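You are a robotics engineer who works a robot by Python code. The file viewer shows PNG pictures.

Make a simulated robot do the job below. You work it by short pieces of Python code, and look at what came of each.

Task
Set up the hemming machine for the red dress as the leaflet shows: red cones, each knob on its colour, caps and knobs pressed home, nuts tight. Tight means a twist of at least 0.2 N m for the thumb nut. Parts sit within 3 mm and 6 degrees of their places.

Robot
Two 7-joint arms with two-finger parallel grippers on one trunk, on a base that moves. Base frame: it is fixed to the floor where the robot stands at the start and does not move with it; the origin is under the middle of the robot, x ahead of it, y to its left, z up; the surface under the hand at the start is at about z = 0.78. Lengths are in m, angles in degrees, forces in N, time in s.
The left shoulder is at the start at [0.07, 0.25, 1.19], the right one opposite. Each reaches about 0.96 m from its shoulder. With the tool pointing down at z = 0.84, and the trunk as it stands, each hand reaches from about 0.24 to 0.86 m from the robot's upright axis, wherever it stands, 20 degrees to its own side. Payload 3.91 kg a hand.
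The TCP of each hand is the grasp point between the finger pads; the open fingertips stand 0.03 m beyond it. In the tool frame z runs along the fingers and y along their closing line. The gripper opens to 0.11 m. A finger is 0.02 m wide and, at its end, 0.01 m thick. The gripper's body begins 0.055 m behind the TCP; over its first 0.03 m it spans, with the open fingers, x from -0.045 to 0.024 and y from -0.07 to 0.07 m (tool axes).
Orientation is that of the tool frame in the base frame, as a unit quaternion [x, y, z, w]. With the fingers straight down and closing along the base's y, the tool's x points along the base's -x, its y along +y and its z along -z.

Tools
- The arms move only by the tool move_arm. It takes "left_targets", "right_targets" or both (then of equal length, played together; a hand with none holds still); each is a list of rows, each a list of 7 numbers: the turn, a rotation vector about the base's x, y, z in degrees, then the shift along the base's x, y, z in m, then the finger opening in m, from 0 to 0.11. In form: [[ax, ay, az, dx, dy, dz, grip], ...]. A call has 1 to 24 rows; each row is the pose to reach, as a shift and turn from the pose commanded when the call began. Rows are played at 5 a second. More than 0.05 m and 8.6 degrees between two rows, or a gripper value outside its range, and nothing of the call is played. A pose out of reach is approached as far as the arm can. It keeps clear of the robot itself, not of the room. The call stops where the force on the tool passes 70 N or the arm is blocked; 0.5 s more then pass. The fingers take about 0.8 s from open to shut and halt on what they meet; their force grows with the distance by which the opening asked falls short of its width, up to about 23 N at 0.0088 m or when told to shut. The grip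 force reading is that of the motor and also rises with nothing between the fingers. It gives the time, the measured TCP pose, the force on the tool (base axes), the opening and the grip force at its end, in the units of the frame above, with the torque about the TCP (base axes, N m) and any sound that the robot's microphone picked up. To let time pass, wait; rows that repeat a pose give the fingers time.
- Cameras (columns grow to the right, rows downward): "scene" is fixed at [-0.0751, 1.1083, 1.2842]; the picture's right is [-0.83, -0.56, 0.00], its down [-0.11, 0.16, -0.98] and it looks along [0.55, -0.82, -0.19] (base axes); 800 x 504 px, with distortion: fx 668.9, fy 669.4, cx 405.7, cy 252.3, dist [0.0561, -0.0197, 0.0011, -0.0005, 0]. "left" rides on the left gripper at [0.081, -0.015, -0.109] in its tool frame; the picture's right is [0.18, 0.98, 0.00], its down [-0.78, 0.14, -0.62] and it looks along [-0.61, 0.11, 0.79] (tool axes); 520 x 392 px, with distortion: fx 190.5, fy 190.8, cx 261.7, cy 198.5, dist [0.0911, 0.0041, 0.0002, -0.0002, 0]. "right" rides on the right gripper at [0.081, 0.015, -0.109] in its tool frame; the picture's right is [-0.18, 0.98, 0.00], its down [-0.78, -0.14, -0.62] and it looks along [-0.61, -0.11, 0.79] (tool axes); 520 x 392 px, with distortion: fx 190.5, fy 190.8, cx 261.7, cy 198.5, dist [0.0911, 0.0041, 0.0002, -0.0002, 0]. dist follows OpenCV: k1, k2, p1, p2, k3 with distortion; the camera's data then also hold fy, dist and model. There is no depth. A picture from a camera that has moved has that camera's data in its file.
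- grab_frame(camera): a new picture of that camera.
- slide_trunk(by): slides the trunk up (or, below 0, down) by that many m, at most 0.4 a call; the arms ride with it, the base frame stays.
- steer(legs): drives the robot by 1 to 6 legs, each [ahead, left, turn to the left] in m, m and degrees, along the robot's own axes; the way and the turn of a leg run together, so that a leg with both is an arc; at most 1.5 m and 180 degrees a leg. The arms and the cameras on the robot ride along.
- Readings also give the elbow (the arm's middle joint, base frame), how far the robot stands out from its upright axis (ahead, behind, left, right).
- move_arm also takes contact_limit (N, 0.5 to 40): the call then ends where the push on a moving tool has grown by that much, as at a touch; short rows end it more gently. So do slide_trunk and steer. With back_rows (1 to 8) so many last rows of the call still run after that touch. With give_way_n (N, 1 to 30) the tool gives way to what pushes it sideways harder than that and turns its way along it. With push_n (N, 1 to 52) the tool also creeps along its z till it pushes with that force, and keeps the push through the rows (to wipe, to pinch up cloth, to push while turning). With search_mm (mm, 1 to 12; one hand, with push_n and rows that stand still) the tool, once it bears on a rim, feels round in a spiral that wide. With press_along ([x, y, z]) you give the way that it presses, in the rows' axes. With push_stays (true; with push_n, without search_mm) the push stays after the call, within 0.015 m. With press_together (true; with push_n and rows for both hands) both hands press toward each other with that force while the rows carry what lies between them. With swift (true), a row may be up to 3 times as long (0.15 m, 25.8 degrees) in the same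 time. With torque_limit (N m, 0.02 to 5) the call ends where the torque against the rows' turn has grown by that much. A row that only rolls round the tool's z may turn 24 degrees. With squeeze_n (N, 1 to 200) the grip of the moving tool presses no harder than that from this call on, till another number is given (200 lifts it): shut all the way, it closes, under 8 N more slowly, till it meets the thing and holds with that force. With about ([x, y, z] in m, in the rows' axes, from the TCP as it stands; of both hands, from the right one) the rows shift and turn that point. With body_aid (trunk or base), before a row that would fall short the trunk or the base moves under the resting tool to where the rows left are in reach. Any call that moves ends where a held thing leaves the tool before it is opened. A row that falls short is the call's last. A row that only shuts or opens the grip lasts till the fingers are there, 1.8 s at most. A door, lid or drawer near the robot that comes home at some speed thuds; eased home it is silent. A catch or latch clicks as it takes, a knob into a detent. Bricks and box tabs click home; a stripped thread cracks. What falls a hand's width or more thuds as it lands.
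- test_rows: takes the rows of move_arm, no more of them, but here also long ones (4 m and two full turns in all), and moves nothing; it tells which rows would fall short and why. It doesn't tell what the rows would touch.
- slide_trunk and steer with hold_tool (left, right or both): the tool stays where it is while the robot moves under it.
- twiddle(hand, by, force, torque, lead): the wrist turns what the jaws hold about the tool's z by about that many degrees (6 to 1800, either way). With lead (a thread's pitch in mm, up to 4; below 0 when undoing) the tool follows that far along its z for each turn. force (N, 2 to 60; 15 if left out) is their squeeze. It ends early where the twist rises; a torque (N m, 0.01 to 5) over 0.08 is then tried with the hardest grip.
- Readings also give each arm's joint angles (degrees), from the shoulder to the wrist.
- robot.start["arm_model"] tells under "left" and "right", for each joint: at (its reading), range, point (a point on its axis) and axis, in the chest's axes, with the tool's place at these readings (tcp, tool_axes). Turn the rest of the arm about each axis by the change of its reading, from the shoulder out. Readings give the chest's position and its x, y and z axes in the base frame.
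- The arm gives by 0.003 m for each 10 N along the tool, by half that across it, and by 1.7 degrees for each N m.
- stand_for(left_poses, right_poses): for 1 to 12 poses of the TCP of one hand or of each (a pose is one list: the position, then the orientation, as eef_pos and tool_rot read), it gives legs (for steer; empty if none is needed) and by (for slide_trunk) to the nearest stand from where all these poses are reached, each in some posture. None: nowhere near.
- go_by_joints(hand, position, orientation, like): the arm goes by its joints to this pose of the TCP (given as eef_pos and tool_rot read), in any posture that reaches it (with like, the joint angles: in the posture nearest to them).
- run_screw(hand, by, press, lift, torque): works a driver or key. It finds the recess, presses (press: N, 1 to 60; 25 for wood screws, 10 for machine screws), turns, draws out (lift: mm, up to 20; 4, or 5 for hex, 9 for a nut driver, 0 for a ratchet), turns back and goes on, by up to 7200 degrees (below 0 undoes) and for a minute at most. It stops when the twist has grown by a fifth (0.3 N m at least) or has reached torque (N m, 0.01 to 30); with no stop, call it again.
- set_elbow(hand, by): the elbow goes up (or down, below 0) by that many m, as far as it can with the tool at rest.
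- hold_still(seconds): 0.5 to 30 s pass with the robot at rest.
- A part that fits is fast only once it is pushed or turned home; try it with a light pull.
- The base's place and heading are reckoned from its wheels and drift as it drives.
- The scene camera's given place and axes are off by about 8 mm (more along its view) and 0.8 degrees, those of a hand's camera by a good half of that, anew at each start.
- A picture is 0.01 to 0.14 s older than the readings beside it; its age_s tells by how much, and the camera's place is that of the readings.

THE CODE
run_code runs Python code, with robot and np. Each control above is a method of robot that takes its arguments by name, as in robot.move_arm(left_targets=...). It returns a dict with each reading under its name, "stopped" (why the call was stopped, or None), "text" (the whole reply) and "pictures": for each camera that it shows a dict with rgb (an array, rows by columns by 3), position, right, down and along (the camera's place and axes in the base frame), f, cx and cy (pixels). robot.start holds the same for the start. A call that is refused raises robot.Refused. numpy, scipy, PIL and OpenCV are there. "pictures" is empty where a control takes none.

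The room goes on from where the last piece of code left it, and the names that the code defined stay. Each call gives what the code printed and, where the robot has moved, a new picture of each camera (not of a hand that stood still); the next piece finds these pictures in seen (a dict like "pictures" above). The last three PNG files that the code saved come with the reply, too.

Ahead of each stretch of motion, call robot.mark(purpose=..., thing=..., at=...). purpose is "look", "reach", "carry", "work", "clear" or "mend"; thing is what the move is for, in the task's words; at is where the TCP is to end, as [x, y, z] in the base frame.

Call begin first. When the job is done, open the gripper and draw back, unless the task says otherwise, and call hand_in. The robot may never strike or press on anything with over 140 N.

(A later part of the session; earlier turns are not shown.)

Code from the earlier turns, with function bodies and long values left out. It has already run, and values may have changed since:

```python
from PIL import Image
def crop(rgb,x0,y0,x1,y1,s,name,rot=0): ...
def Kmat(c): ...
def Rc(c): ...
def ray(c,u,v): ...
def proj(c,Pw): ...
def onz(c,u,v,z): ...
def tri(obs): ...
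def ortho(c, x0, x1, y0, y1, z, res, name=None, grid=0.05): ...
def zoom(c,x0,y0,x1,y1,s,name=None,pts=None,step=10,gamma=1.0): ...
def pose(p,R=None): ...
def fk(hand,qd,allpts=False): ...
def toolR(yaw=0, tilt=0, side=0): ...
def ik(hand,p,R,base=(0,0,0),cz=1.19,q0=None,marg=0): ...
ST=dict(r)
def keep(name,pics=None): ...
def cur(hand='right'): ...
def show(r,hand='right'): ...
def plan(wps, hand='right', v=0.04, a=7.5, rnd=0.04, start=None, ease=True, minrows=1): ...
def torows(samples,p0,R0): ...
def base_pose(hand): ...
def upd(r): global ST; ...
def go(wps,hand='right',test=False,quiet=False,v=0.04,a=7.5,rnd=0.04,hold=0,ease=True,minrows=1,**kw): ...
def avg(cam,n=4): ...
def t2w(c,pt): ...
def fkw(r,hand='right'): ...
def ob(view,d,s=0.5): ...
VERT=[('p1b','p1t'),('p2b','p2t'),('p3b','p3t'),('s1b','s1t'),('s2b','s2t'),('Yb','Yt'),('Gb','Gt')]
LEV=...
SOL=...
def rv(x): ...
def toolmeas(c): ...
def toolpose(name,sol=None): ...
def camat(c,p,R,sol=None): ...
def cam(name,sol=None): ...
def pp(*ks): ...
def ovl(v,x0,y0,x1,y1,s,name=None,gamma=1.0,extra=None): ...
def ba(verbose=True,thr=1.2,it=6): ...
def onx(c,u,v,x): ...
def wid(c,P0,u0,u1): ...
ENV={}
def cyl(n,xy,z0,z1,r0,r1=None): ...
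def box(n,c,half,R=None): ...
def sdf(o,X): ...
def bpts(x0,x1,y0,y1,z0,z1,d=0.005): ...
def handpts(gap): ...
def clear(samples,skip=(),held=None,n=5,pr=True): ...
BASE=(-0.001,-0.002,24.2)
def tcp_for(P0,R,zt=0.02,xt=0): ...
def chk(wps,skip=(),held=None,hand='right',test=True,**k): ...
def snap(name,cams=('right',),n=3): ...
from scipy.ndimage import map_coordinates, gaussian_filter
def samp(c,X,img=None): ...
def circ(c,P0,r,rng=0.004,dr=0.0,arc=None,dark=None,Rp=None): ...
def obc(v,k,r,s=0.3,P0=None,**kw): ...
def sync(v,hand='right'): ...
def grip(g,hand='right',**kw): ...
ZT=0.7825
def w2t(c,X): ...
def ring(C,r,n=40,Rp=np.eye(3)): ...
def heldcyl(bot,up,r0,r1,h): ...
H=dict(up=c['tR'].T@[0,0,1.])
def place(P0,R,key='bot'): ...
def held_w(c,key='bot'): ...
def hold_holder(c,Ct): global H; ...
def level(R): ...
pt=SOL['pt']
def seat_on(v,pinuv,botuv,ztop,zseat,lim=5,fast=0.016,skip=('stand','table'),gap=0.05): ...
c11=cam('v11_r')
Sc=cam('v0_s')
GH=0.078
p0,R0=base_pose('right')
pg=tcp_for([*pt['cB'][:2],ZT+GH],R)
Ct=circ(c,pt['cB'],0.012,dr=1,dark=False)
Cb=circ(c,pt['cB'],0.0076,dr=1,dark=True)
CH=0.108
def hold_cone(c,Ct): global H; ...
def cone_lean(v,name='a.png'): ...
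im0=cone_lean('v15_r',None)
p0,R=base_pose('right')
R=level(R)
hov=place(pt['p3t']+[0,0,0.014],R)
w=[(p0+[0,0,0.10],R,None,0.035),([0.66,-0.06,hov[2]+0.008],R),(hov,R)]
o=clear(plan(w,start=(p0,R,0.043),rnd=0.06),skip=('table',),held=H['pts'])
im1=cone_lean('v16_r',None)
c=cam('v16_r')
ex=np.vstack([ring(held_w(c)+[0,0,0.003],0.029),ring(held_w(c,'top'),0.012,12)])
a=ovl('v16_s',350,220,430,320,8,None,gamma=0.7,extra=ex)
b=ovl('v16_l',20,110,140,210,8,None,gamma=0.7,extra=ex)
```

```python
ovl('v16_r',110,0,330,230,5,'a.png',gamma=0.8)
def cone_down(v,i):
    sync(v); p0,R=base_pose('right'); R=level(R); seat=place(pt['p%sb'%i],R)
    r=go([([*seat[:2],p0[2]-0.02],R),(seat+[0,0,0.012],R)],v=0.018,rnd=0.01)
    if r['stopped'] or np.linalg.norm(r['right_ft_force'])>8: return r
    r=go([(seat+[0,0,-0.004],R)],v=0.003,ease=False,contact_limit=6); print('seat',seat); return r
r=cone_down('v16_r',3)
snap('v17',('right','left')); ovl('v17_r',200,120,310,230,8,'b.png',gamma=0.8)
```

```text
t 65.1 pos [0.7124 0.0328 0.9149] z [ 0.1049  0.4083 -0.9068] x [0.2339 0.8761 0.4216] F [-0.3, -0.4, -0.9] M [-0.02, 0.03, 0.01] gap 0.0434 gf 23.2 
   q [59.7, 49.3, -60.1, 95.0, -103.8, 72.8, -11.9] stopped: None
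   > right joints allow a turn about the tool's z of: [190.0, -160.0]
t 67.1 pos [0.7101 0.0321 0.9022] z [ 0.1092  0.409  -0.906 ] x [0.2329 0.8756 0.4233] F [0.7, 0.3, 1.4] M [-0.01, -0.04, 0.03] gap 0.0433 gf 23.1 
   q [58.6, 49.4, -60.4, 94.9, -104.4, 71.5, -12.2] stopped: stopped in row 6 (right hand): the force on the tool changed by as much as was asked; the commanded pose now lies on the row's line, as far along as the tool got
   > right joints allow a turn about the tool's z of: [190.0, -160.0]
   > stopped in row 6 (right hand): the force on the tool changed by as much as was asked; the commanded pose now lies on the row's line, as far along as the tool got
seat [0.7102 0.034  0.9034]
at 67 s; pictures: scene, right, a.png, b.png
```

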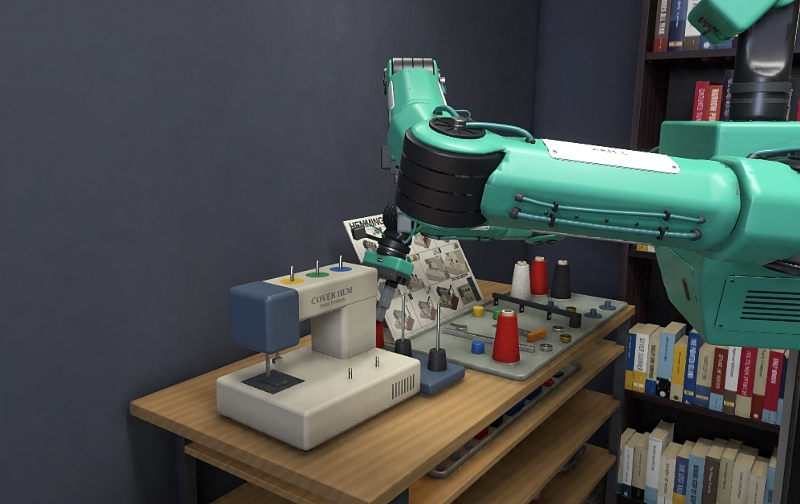

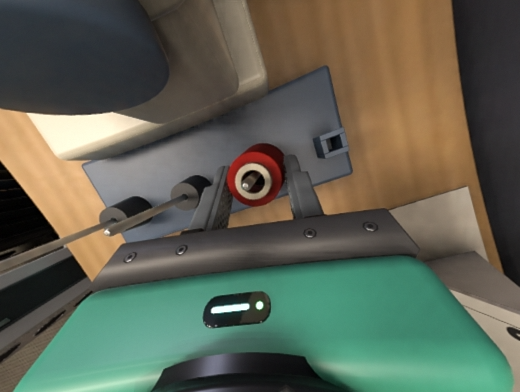

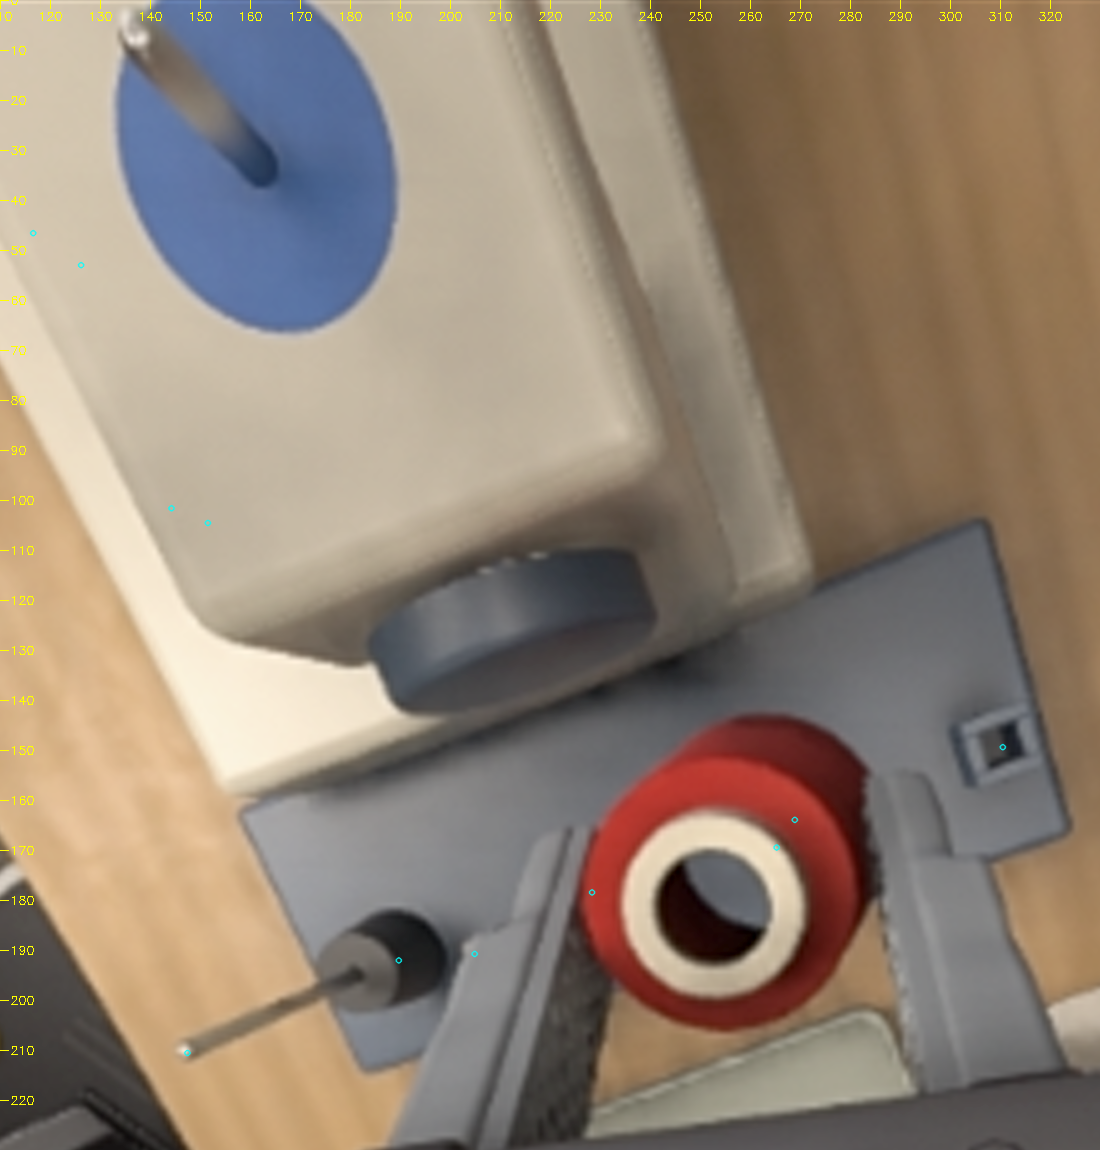

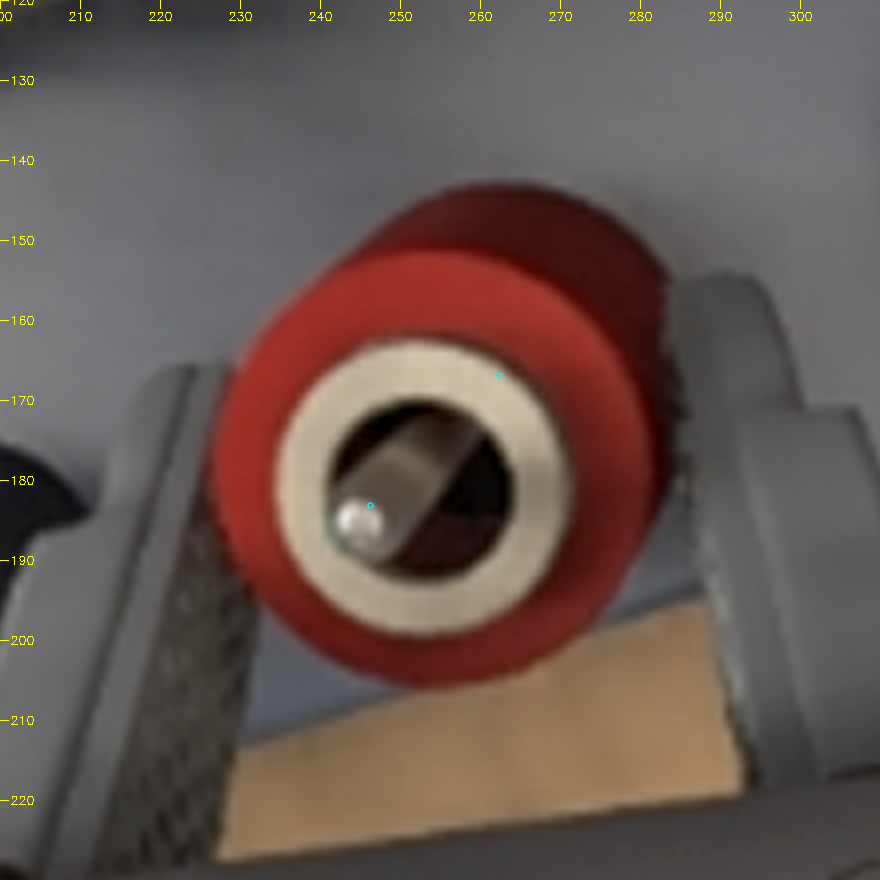

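```python
ob('v16_r',dict(p1t=(146.8,210),sock=(310.2,149),Bt=(137.4,6.0,1.0),Bb=(162,33.2))); ob('v0_s',dict(Bt=(340.4,255),Bb=(340.4,268.6))); VERT.append(('Bb','Bt')); LEV+=[('Bb','Gb'),('Bt','Gt')]
ba(False); pt=SOL['pt']; pp('Bb','Bt','Gb','Yb')
c=cam('v17_r'); a=circ(c,held_w(c,'top'),0.012,dark=False); print('cone top - pin (mm)',(a[0]-onz(c,245,185.3,pt['p3t'][2]))*1000)
cyl('C3',pt['p3b'],0.8065,0.9145,0.029,0.0185)
p0,R0=base_pose('right')
robot.mark(purpose="clear",thing="first red cone",at=list(p0+[-0.006,-0.02,0.06]))
grip(0.062); snap('v18',('right',),1); sync('v18_r')
c=cam('v18_r'); a=circ(c,held_w(c,'top'),0.012,dark=False); print('after release',a[0]-held_w(c,'top'))
R=toolR(-102,-25); pg=tcp_for([*pt['cA'][:2],ZT+GH],R)
w=[(p0+[-0.006,-0.022,0.06],R0,0.062,0.03),([0.66,-0.06,0.98],R),(pg+[0,0,0.075],R,0.064),(pg,R,0.062,0.022)]
o=clear(plan(w,start=(*base_pose('right'),0.062),rnd=0.04),skip=('table','stand')); assert o[0][0]>5
robot.mark(purpose="reach",thing="second red cone",at=list(pg))
r=go(w,rnd=0.04,quiet=True)
r=grip(0.025)
snap('v19',('right',)); c=cam('v19_r')
Ct=circ(c,pt['cA'],0.012,dr=1,dark=False); print(Ct,w2t(c,Ct[0]))
```

```text
Bb [0.6872 0.1698 1.0025] [0.7 0.9 1. ]
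Bt [0.6872 0.1699 1.0276] [0.7 0.9 0.9]
Gb [0.6921 0.2294 1.0026] [0.9 1.  1. ]
Yb [0.6969 0.2898 1.0027] [0.8 1.  1. ]
cone top - pin (mm) [  1.168   -1.4859 -20.4972]
t 67.7 pos [0.7117 0.0307 0.9021] z [ 0.108   0.4081 -0.9065] x [0.2348 0.8756 0.4221] F [0.4, -0.8, 0.0] M [0.08, 0.01, 0.03] gap 0.0624 gf 0.0 
   q [58.5, 49.5, -60.4, 94.8, -104.3, 71.4, -12.4] stopped: None
   > right joints allow a turn about the tool's z of: [190.0, -160.0]
after release [-0.0006  0.0012  0.    ]
clear [(8.3, 'C3', 'fing', 0), (8.4, 'cA', 'fing', 13), (27.8, 'pin3', 'fing', 0), (34.3, 'pin2', 'fing', 1), (44.2, 'kB', 'fing', 13)]
t 71.4 pos [ 0.476  -0.1236  0.8807] z [ 0.0868  0.4142 -0.906 ] x [0.1896 0.886  0.4232] F [-1.1, -0.5, -0.1] M [0.02, -0.01, 0.0] gap 0.0436 gf 23.3 
   q [37.1, 85.9, -61.7, 137.9, -111.1, 51.4, 0.1] stopped: None
   > right joints allow a turn about the tool's z of: [170.0, -170.0]
(array([ 0.4779, -0.1162,  0.8901]), np.float64(0.011790452367110084), np.float64(8.956204665179204)) [ 0.011  -0.0001 -0.0055]
at 71 s; pictures: scene, right
```

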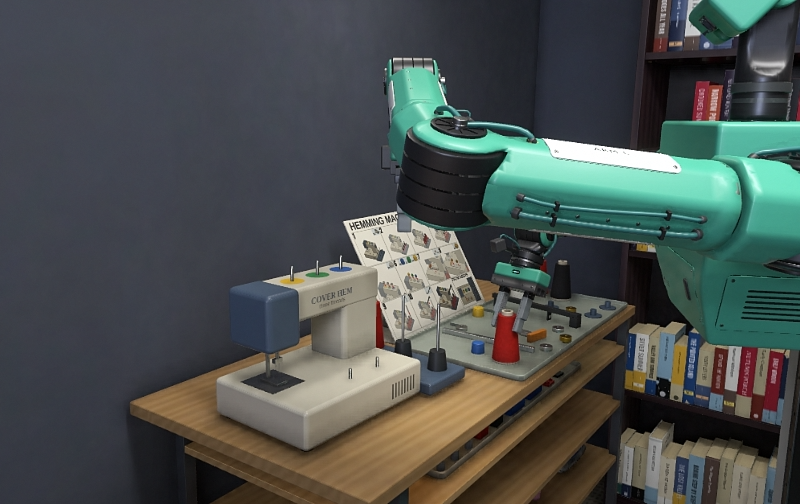

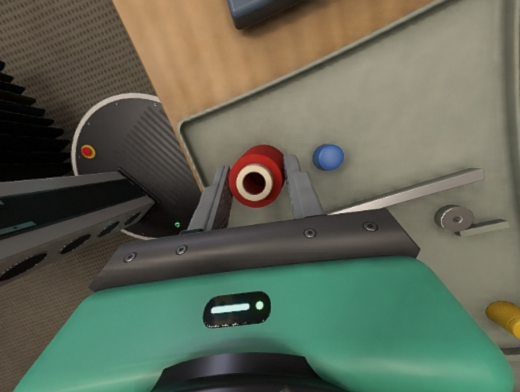

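```python
def blob(v,P0,rad=3.5):
    c=cam(v); u,w=proj(c,P0)[0]; g=c['rgb'].astype(float).min(2); gs=gaussian_filter(g,1.0)
    Y,X=np.mgrid[int(w)-8:int(w)+9,int(u)-8:int(u)+9]; m=(X-u)**2+(Y-w)**2<rad**2
    i=np.argmax(np.where(m,gs[Y,X],0)); u0,w0=X.ravel()[i],Y.ravel()[i]
    m=(X-u0)**2+(Y-w0)**2<=10; val=g[Y,X]; th=(val[m].max()+np.percentile(val[m],15))/2; wt=np.maximum(val-th,0)*m
    return (float((wt*X).sum()/wt.sum()),float((wt*Y).sum()/wt.sum()))
def cone_off(v,i):
    c=cam(v); tp_=pt['p%st'%i]; a=circ(c,[*tp_[:2],0.9145],0.012,dark=False); uv=blob(v,tp_,4); print(v,'tip',np.round(uv,1),'cone top - pin (mm)',((a[0]-onz(c,*uv,tp_[2]))*1000)[:2])
cone_off('v18_r',3)
hold_cone(c,Ct[0]); ENV.pop('cA'); sync('v19_r'); obc('v19_r','d1',0.0138); 
p0,R=base_pose('right'); R=level(R); hov=place(pt['p1t']+[0,0,0.014],R)
w=[(p0+[0,0,0.10],R,None,0.035),([0.505,-0.05,hov[2]+0.008],R),(hov,R)]
o=clear(plan(w,start=(p0,R,0.043),rnd=0.06),skip=('table',),held=H['pts']); assert o[0][0]>8
robot.mark(purpose="carry",thing="second red cone onto the front spool pin",at=list(place(pt['p1b'],R)))
r=go(w,rnd=0.06)
snap('v20',('right',)); cone_lean('v20_r','a.png'); ovl('v20_r',140,0,420,230,5,'b.png',gamma=0.8)
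```

```text
v18_r tip [242.3 183.2] cone top - pin (mm) [ 1.4813 -1.7762]
[-0.0347 -0.0001  0.0923] [ 0.4232  0.0002 -0.906 ]
v19_r d1 [ 0.6493 -0.2404  0.7908] r 13.8 sc 7.0 [455.6 218.9]
clear [(19.7, 'pin1', 'held', 8), (30.6, 'kB', 'held', 0), (44.7, 'mast', 'held', 0), (56.6, 'pin2', 'held', 9), (78.0, 'd2', 'held', 0)]
t 73.9 pos [0.5409 0.052  1.0449] z [ 0.088   0.4128 -0.9065] x [0.1894 0.8865 0.4221] F [0.0, 0.3, -1.1] M [0.02, -0.01, -0.01] gap 0.0437 gf 23.6 
   q [66.5, 51.1, -55.0, 124.5, -99.7, 87.2, 13.6] stopped: None
   > right joints allow a turn about the tool's z of: [160.0, -180.0]
top moved in hand [-0.0245  0.0666 -0.0113]
at 74 s; pictures: scene, right, a.png, b.png
```

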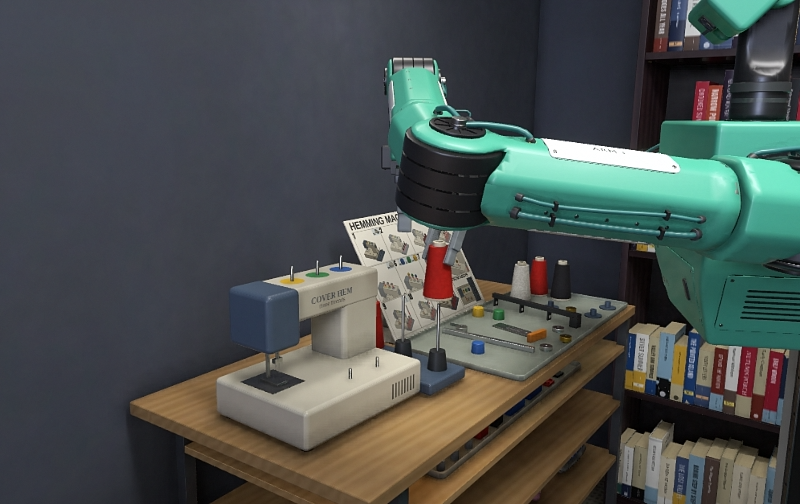

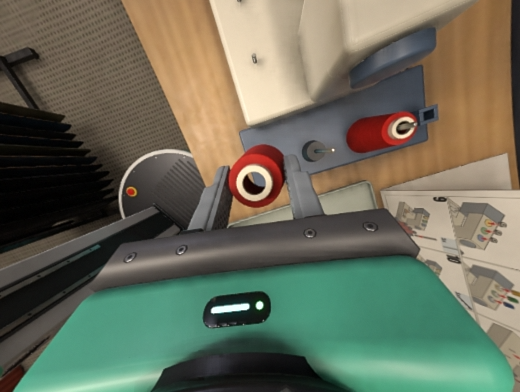

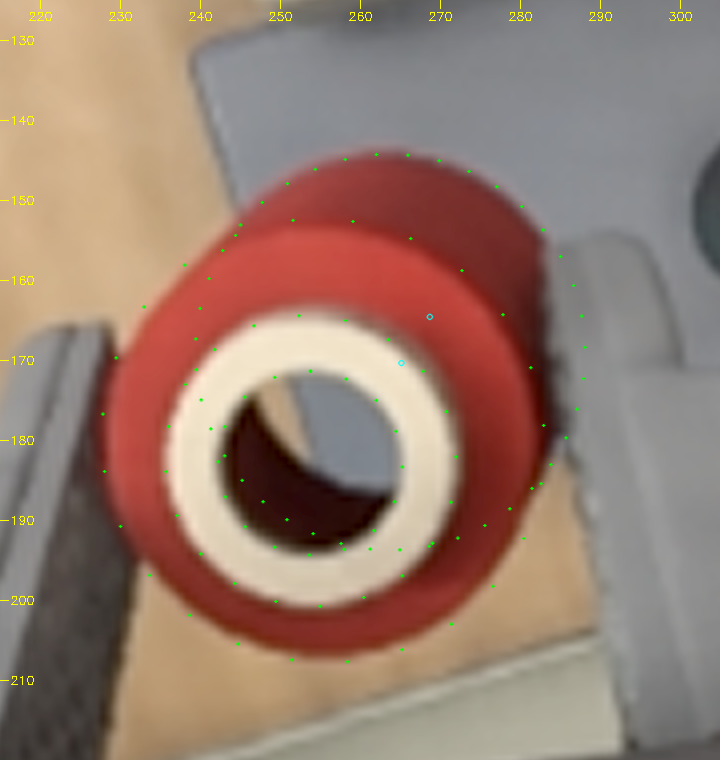

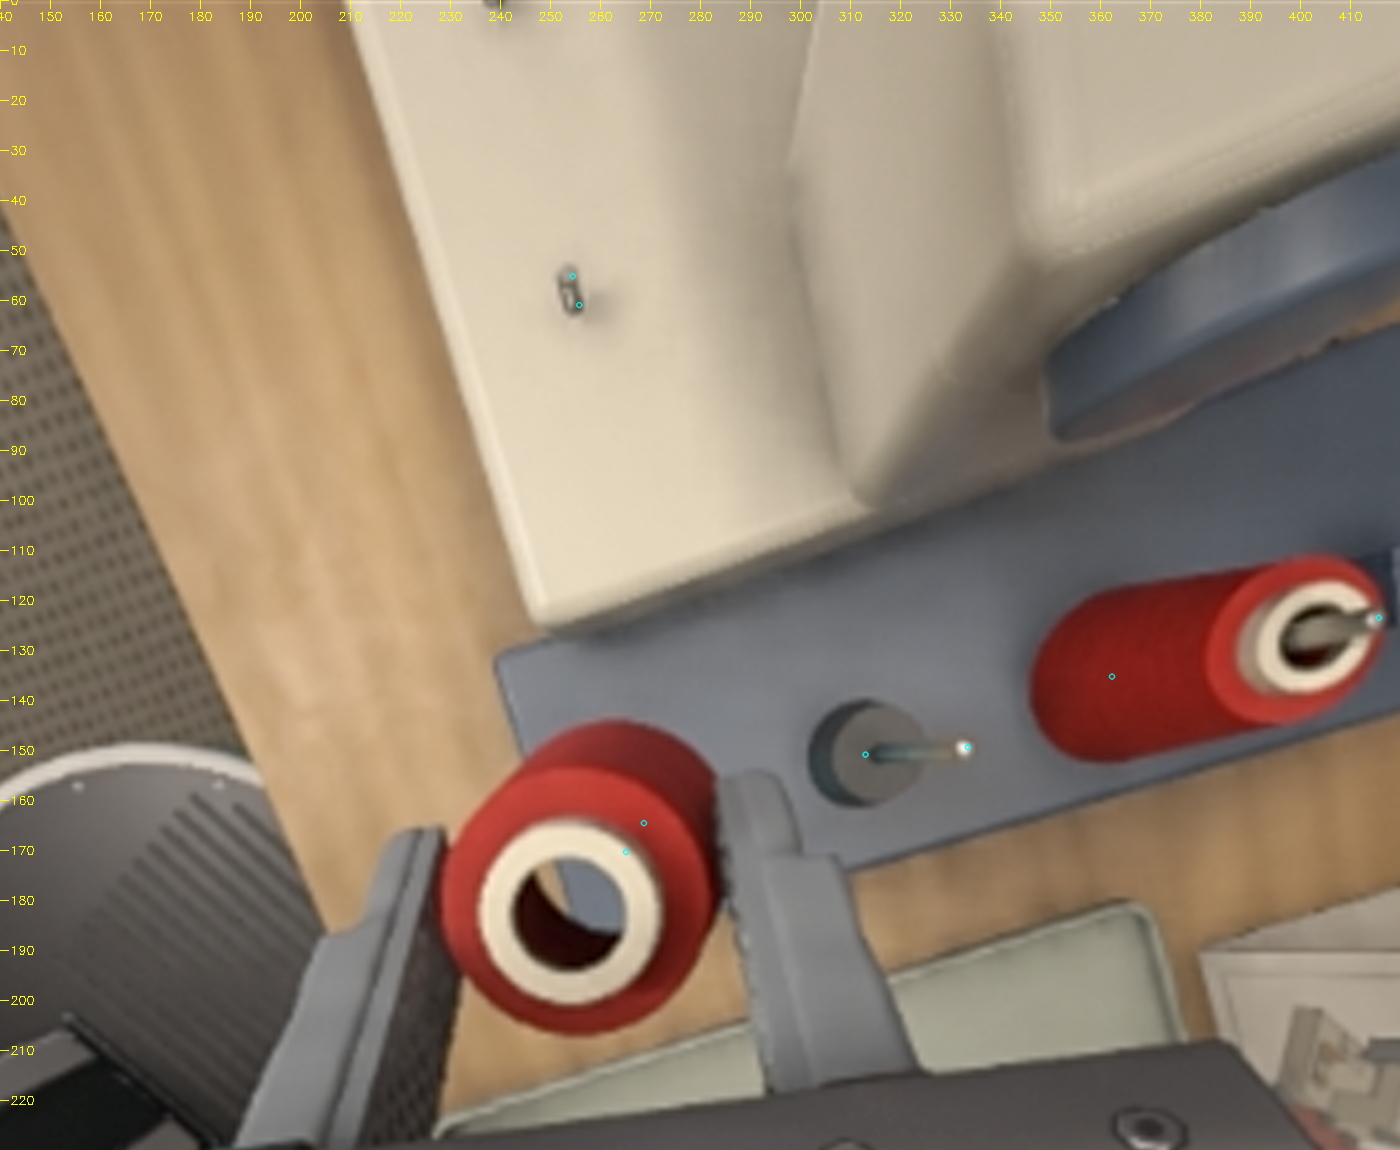

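```python
ob('v20_r',dict(p2t=blob('v20_r',pt['p2t']),p3t=blob('v20_r',pt['p3t']),s1t=(253.6,55),s1b=(254.8,60.9))); ba(False); pt=SOL['pt']
cone_off('v20_r',3)
def cone_down1(v,i,vn):
    sync(v); p0,R=base_pose('right'); R=level(R); seat=place(pt['p%sb'%i],R)
    r=go([([*seat[:2],p0[2]-0.02],R),(seat+[0,0,0.014],R)],v=0.018,rnd=0.01)
    snap(vn,('right',)); c=cam(vn+'_r'); tp_=pt['p%st'%i]
    a=circ(c,held_w(c,'top'),0.012,dark=False); uv=blob(vn+'_r',tp_,4); b=circ(c,[*tp_[:2],tp_[2]-0.0015],0.003,rng=0.003); off=(a[0]-onz(c,*uv,tp_[2]))[:2]; print('off mm',off*1000,'by outline',(a[0]-b[0])[:2]*1000,uv)
    ovl(vn+'_r',225,150,285,210,12,'a.png',gamma=0.8,extra=np.vstack([onz(c,*uv,tp_[2]),ring(*b[:2],12),ring(*a[:2])]))
    return off
off=cone_down1('v20_r',1,'v21')
```

```text
v20_r tip [410.6 120.3] cone top - pin (mm) [ 3.1791 -6.296 ]
t 75.9 pos [0.5399 0.0495 0.9181] z [ 0.0914  0.4152 -0.9051] x [0.1901 0.885  0.4251] F [0.8, 0.5, -0.3] M [-0.02, 0.0, 0.04] gap 0.0437 gf 22.5 
   q [54.2, 53.2, -62.0, 123.7, -112.9, 75.1, 10.3] stopped: None
   > right joints allow a turn about the tool's z of: [190.0, -190.0]
off mm [-0.9894 -0.5431] by outline [-1.3113  0.3124] (253.76923076923077, 182.994301994302)
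at 76 s; pictures: scene, right, a.png
```

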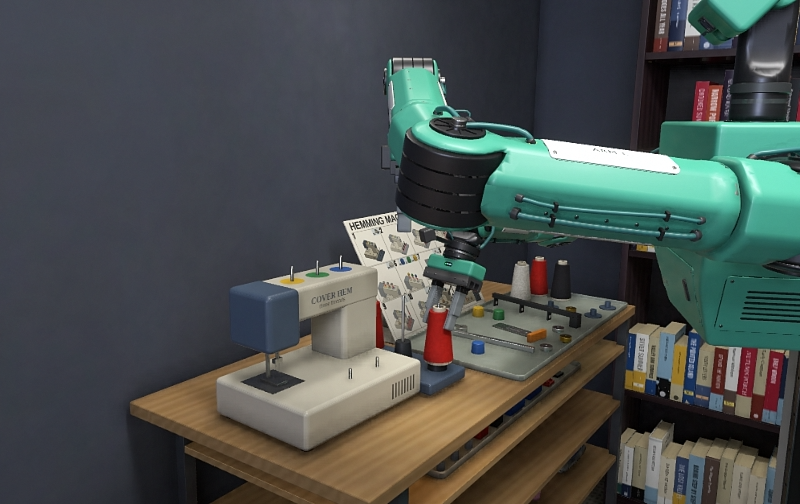

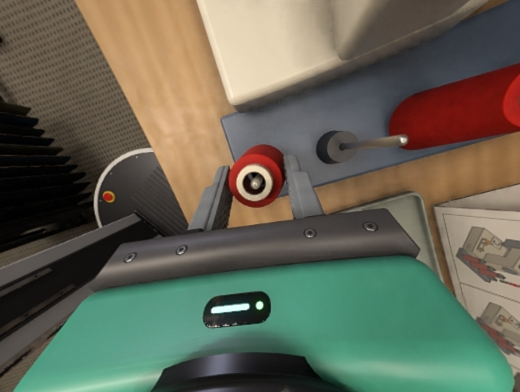

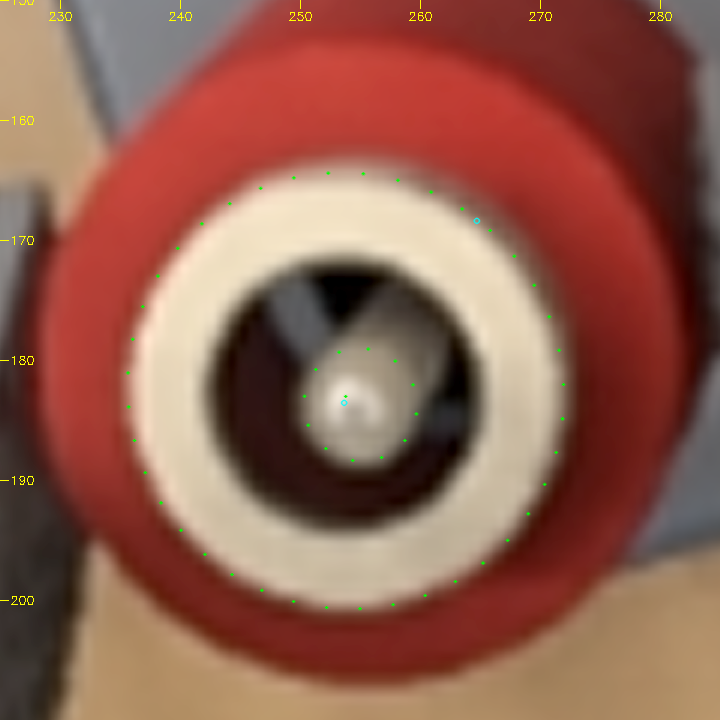

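```python
ob('v20_r',dict(p3t=(414.6,124.0))); ba(False); pt=SOL['pt']
def cone_down2(off):
    p0,R=base_pose('right'); d=np.r_[-np.array(off),0]
    return go([(p0+d+[0,0,-0.005],R),(p0+d+[0,0,-0.018],R)],v=0.0035,rnd=0.001,ease=False,contact_limit=6)
r=cone_down2([-0.0012,0.0002])
assert r['stopped'] and abs(r['right_eef_pos'][2]-0.904)<0.004
cyl('C1',pt['p1b'],0.8065,0.9145,0.029,0.0185)
p0,R0=base_pose('right')
robot.mark(purpose="clear",thing="second red cone",at=list(p0+[-0.006,-0.02,0.06]))
grip(0.062); snap('v22',('right',),2); sync('v22_r')
ovl('v22_r',225,150,285,210,12,'a.png',gamma=0.8)
R=toolR(-156,-25); pg=tcp_for([*ENV['cC'][1],ZT+GH],R)
w=[(p0+[-0.004,-0.022,0.06],R0,0.062,0.03),([0.545,-0.08,0.985],R0),([0.605,-0.56,0.975],R),(pg+[0,0,0.06],R,0.062)]
o=clear(plan(w,start=(*base_pose('right'),0.062),rnd=0.05),skip=('table','stand')); assert o[0][0]>5
robot.mark(purpose="reach",thing="third red cone",at=list(pg))
r=go(w,rnd=0.05)
snap('v23',('right',)); ovl('v23_r',60,60,400,260,4,'b.png',gamma=0.8)
```

```text
t 78.0 pos [0.5406 0.0496 0.9041] z [ 0.094   0.4172 -0.904 ] x [0.1878 0.8842 0.4276] F [0.2, 0.4, -0.2] M [0.02, -0.05, 0.02] gap 0.0437 gf 22.9 
   q [52.7, 53.1, -62.6, 122.9, -114.7, 73.4, 9.7] stopped: stopped in row 6 (right hand): the force on the tool changed by as much as was asked; the commanded pose now lies on the row's line, as far along as the tool got
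   > right joints allow a turn about the tool's z of: [190.0, -190.0]
   > stopped in row 6 (right hand): the force on the tool changed by as much as was asked; the commanded pose now lies on the row's line, as far along as the tool got
t 78.5 pos [0.5404 0.0496 0.9041] z [ 0.0929  0.4163 -0.9045] x [0.1896 0.8844 0.4265] F [0.2, -0.6, -0.2] M [0.01, -0.02, 0.02] gap 0.0615 gf 0.0 
   q [52.7, 53.2, -62.6, 123.0, -114.7, 73.4, 9.7] stopped: None
   > right joints allow a turn about the tool's z of: [190.0, -190.0]
clear [(10.1, 'C1', 'fing', 0), (21.2, 'cC', 'fing', 20), (26.8, 'pin1', 'fing', 0), (35.7, 'cW', 'fing', 19), (37.4, 'pin2', 'fing', 0)]
t 83.2 pos [ 0.6219 -0.6621  0.9369] z [ 0.3793  0.1789 -0.9078] x [0.8294 0.3693 0.4193] F [-1.2, 0.5, 0.4] M [0.0, -0.02, 0.01] gap 0.0615 gf 0.0 
   q [59.9, 112.4, -87.8, 77.0, -51.8, 49.8, -49.4] stopped: None
   > right joints allow a turn about the tool's z of: [280.0, -130.0]
at 83 s; pictures: scene, right, a.png, b.png
```

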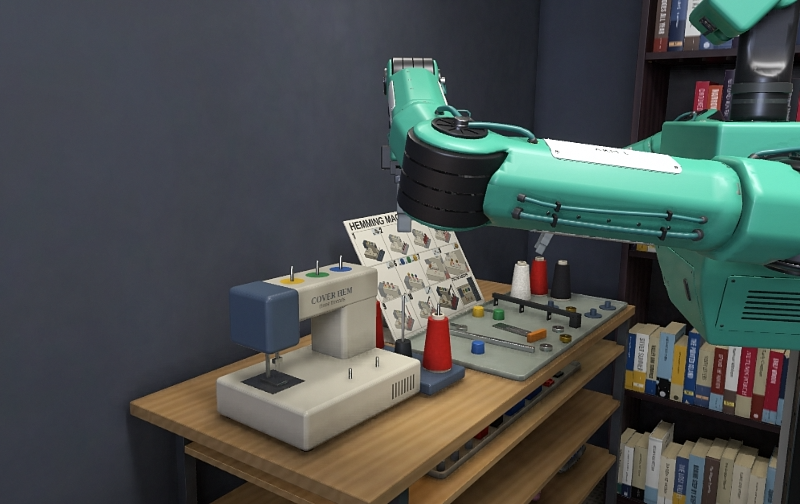

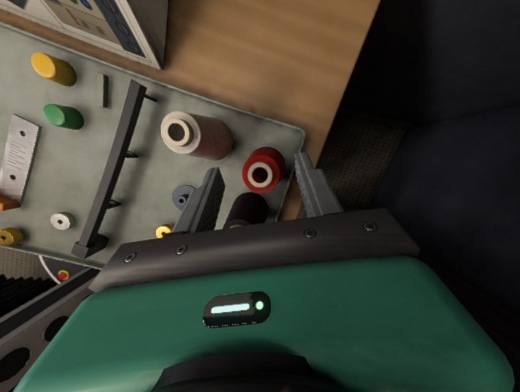

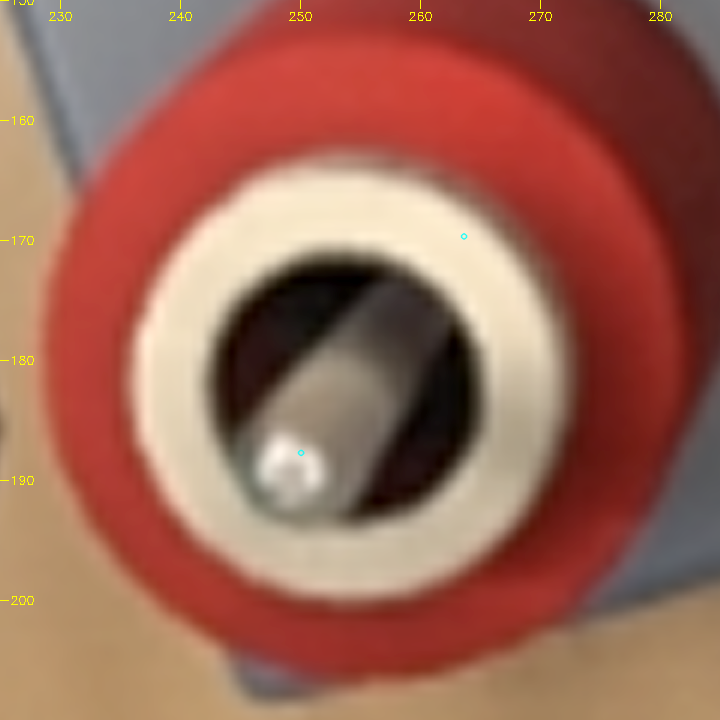

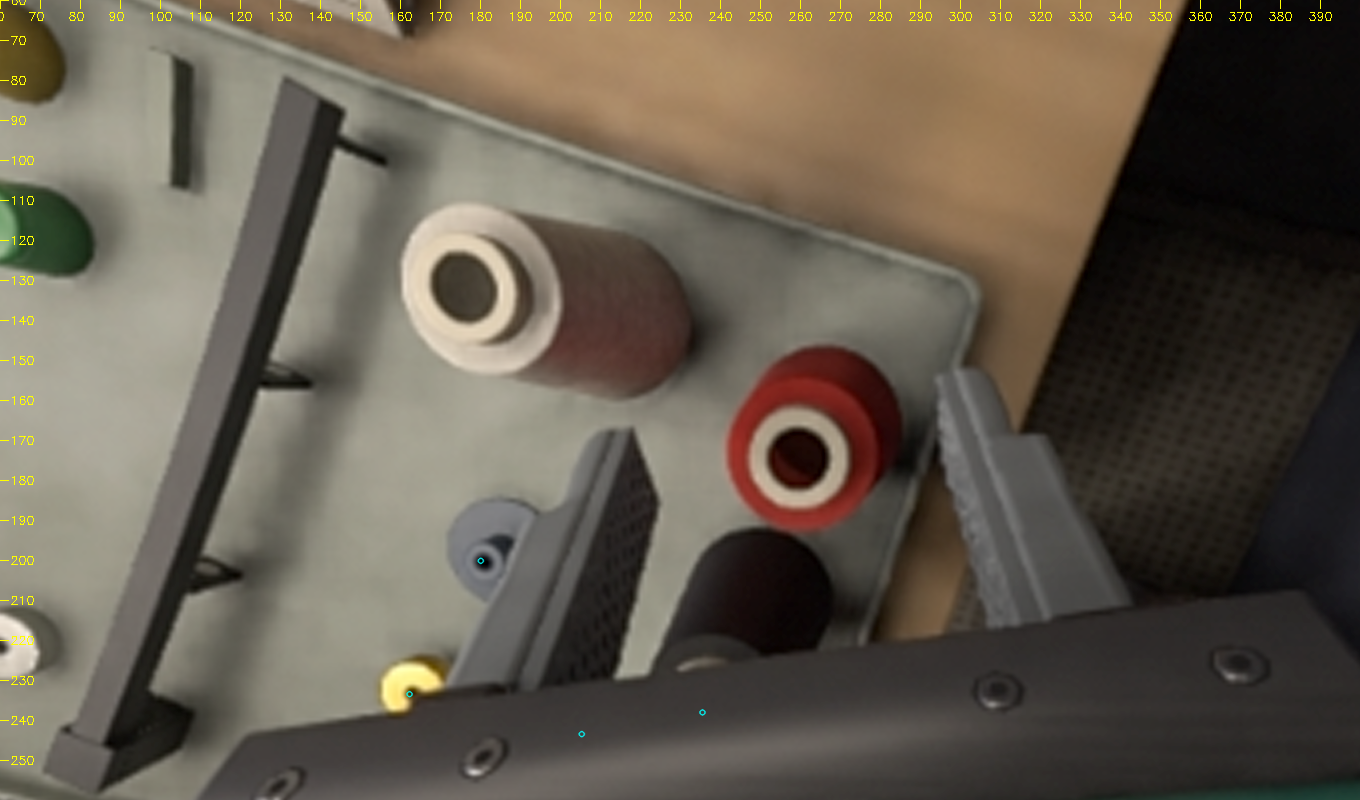

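```python
c=cam('v22_r'); a=circ(c,held_w(c,'top'),0.012,dark=False); print('cone1 off',(a[0]-onz(c,249.3,189.2,pt['p1t'][2]))*1000)
obc('v23_r','cap1',0.0034,dark=True); obc('v23_r','d3',0.0036,dark=True); obc('v23_r','cC',0.0076,dark=True,P0=[0.6295,-0.659,0.8902]); ob('v0_s',dict(cC=(539.1,257.1))); LEV.append(('cC','cK')); ba(False); pt=SOL['pt']; pp('cC')
sync('v23_r'); cyl('cC',pt['cC'],ZT,0.8905,0.029,0.0185); pg=tcp_for([*pt['cC'][:2],ZT+GH],R)
w=[(pg+[0,0,0.035],R,0.06),(pg,R,0.06)]
o=clear(plan(w,start=(*base_pose('right'),0.062),v=0.02),skip=('table','stand')); assert o[0][0]>5
go(w,v=0.02,quiet=True); r=grip(0.025); assert abs(r['right_finger_gap']-0.0435)<0.002
snap('v24',('right',)); c=cam('v24_r')
Ct=circ(c,pt['cC'],0.012,dr=1,dark=False); print(Ct); hold_cone(c,Ct[0]); ENV.pop('cC'); sync('v24_r')
p0,R0=base_pose('right'); R=level(toolR(-100,-25)); hov=place(pt['p2t']+[0,0,0.014],R)
w=[([p0[0],p0[1],1.03],R0,None,0.035),([0.61,-0.5,1.045],toolR(-140,-25)),([0.62,-0.06,hov[2]+0.006],R),(hov,R)]
o=clear(plan(w,start=(p0,R0,0.043),rnd=0.035),skip=('table',),held=H['pts']); assert o[0][0]>8
go(w,test=True,rnd=0.035)
```

```text
cone1 off [  0.6123   0.7171 -20.3056]
v23_r cap1 [ 0.5467 -0.5487  0.7993] r 3.4 sc 8.4 [180.9 200.5]
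v23_r d3 [ 0.46   -0.3719  0.7906] r 3.6 sc 11.5 [ 59.6 221.3]
v23_r cC [ 0.6273 -0.6581  0.8902] r 7.6 sc 9.5 [259.4 174.7]
cC [ 0.6273 -0.6575  0.8901] [0.7 0.7 1. ]
clear [(7.5, 'cC', 'fing', 4), (14.9, 'cK', 'fing', 4), (26.9, 'cW', 'fing', 4), (96.5, 'cap1', 'fing', 4), (101.0, 'caph1', 'fing', 4)]
t 85.3 pos [ 0.6209 -0.6603  0.8799] z [ 0.3863  0.165  -0.9075] x [0.8303 0.3664 0.4201] F [-0.3, 0.6, 1.2] M [-0.03, -0.04, 0.01] gap 0.0427 gf 22.8 
   q [60.8, 109.3, -96.1, 75.9, -48.0, 42.2, -52.9] stopped: None
   > right joints allow a turn about the tool's z of: [290.0, -120.0]
(array([ 0.6277, -0.6573,  0.8901]), np.float64(0.011766693419568852), np.float64(8.309118059893246))
[-0.034  -0.0008  0.0923] [ 0.421   0.0061 -0.9071]
clear [(14.3, 'cK', 'held', 0), (19.4, 'pin2', 'held', 22), (25.8, 'wheel', 'held', 23), (30.4, 'cW', 'held', 0), (40.0, 'arm', 'held', 23)]
24 rows; every row is in reach
at 85 s; pictures: scene, right
```

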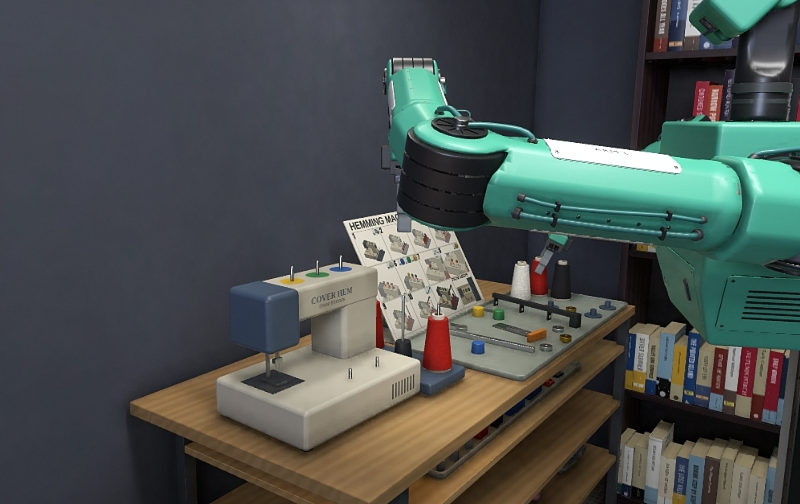

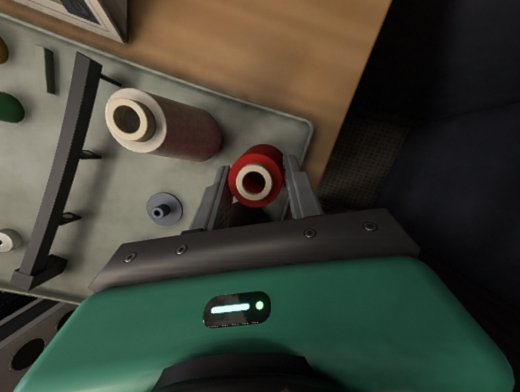

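```python
robot.mark(purpose="carry",thing="third red cone onto the middle spool pin",at=list(place(pt['p2b'],R)))
r=go(w,rnd=0.035)
snap('v25',('right',)); cone_lean('v25_r','a.png'); ovl('v25_r',120,40,400,240,5,'b.png',gamma=0.8)
```

```text
t 90.6 pos [0.6255 0.039  1.0452] z [ 0.0803  0.421  -0.9035] x [0.1581 0.8896 0.4285] F [0.3, -1.1, -2.0] M [0.01, -0.02, -0.02] gap 0.0427 gf 23.2 
   q [64.7, 50.4, -50.5, 111.3, -98.3, 88.0, -2.1] stopped: None
   > right joints allow a turn about the tool's z of: [180.0, -170.0]
top moved in hand [-0.1044  0.4907 -0.0462]
at 91 s; pictures: scene, right, a.png, b.png
```

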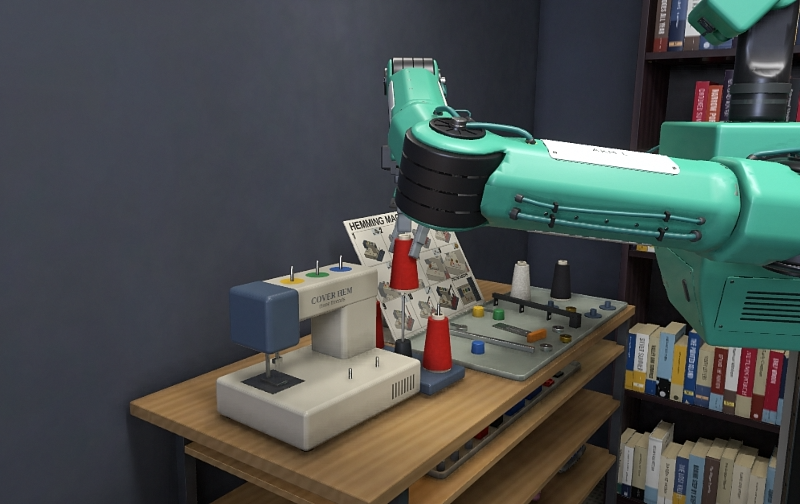

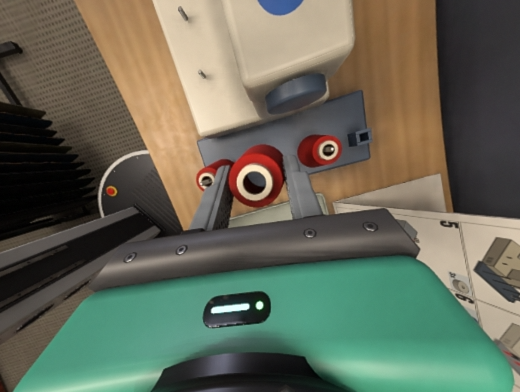

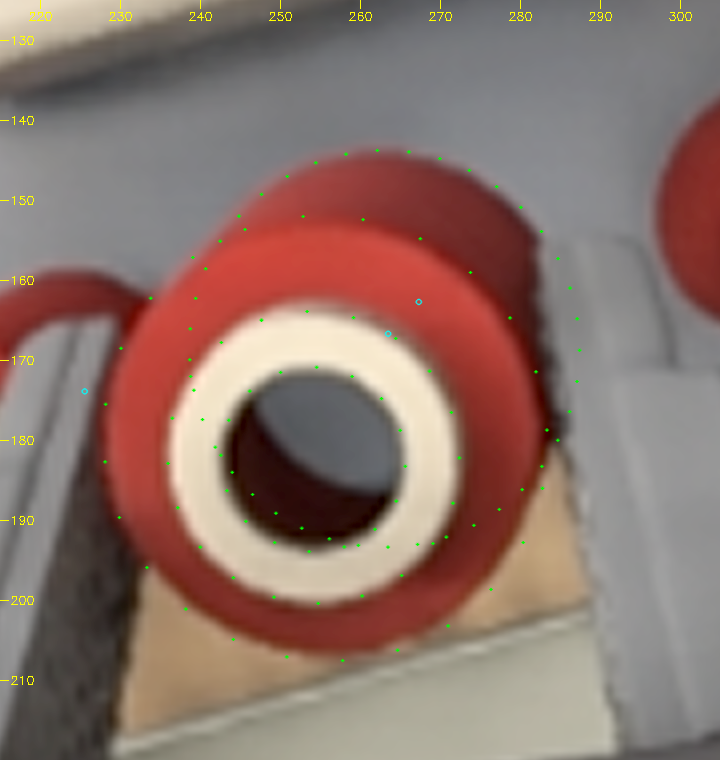

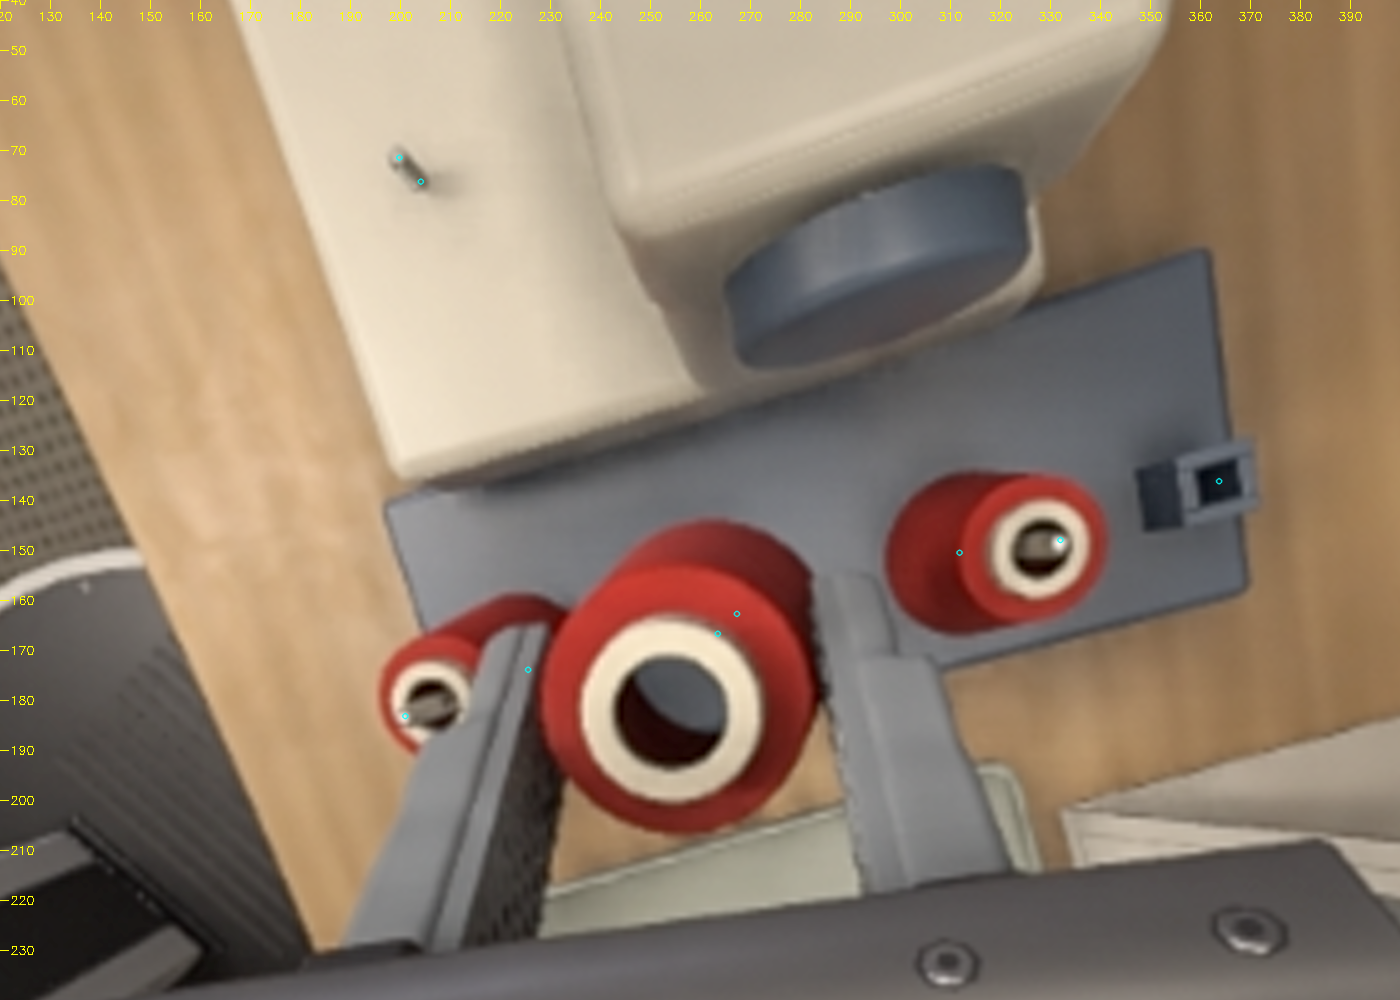

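```python
ob('v25_r',dict(p3t=(331.8,148.3),p1t=(201,183.3),sock=(363.6,136.5),s1t=(199.6,71.3),s1b=(204.3,76.5))); ba(False); pt=SOL['pt']
c=cam('v25_r')
a=circ(c,[*pt['p3t'][:2],0.9145],0.012,dark=False); b=circ(c,[*pt['p3t'][:2],0.8095],0.029,arc=(90,250)); print('cone3 top/base off',(a[0]-pt['p3t'])[:2]*1000,(b[0]-pt['p3t'])[:2]*1000)
H['top']=w2t(c,circ(c,held_w(c,'top'),0.0076,dark=True)[0]); H['bot']=H['top']-H['up']*CH
R=level(base_pose('right')[1]); clear([(place(pt['p2b'],R)+[0,0,z],R,0.06) for z in(0,0.02,0.05)],skip=('stand','table'))
off=cone_down1('v25_r',2,'v26')
```

```text
cone3 top/base off [ 0.2407 -1.5219] [ 1.4785 -1.2608]
clear [(18.0, 'C1', 'fing', 0), (19.4, 'C3', 'fing', 0), (25.3, 'pin2', 'fing', 0), (34.0, 'pin1', 'fing', 0), (34.1, 'H2', 'fing', 0)]
t 92.7 pos [0.6245 0.0432 0.919 ] z [ 0.0731  0.4099 -0.9092] x [0.1499 0.8968 0.4163] F [-0.5, 0.3, -1.1] M [-0.01, 0.0, 0.0] gap 0.0427 gf 23.2 
   q [53.3, 50.5, -55.5, 109.6, -107.7, 76.8, -6.2] stopped: None
   > right joints allow a turn about the tool's z of: [200.0, -170.0]
off mm [0.3047 1.307 ] by outline [-0.1032  2.278 ] (253.34615384615387, 185.88687782805428)
at 93 s; pictures: scene, right, a.png
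```

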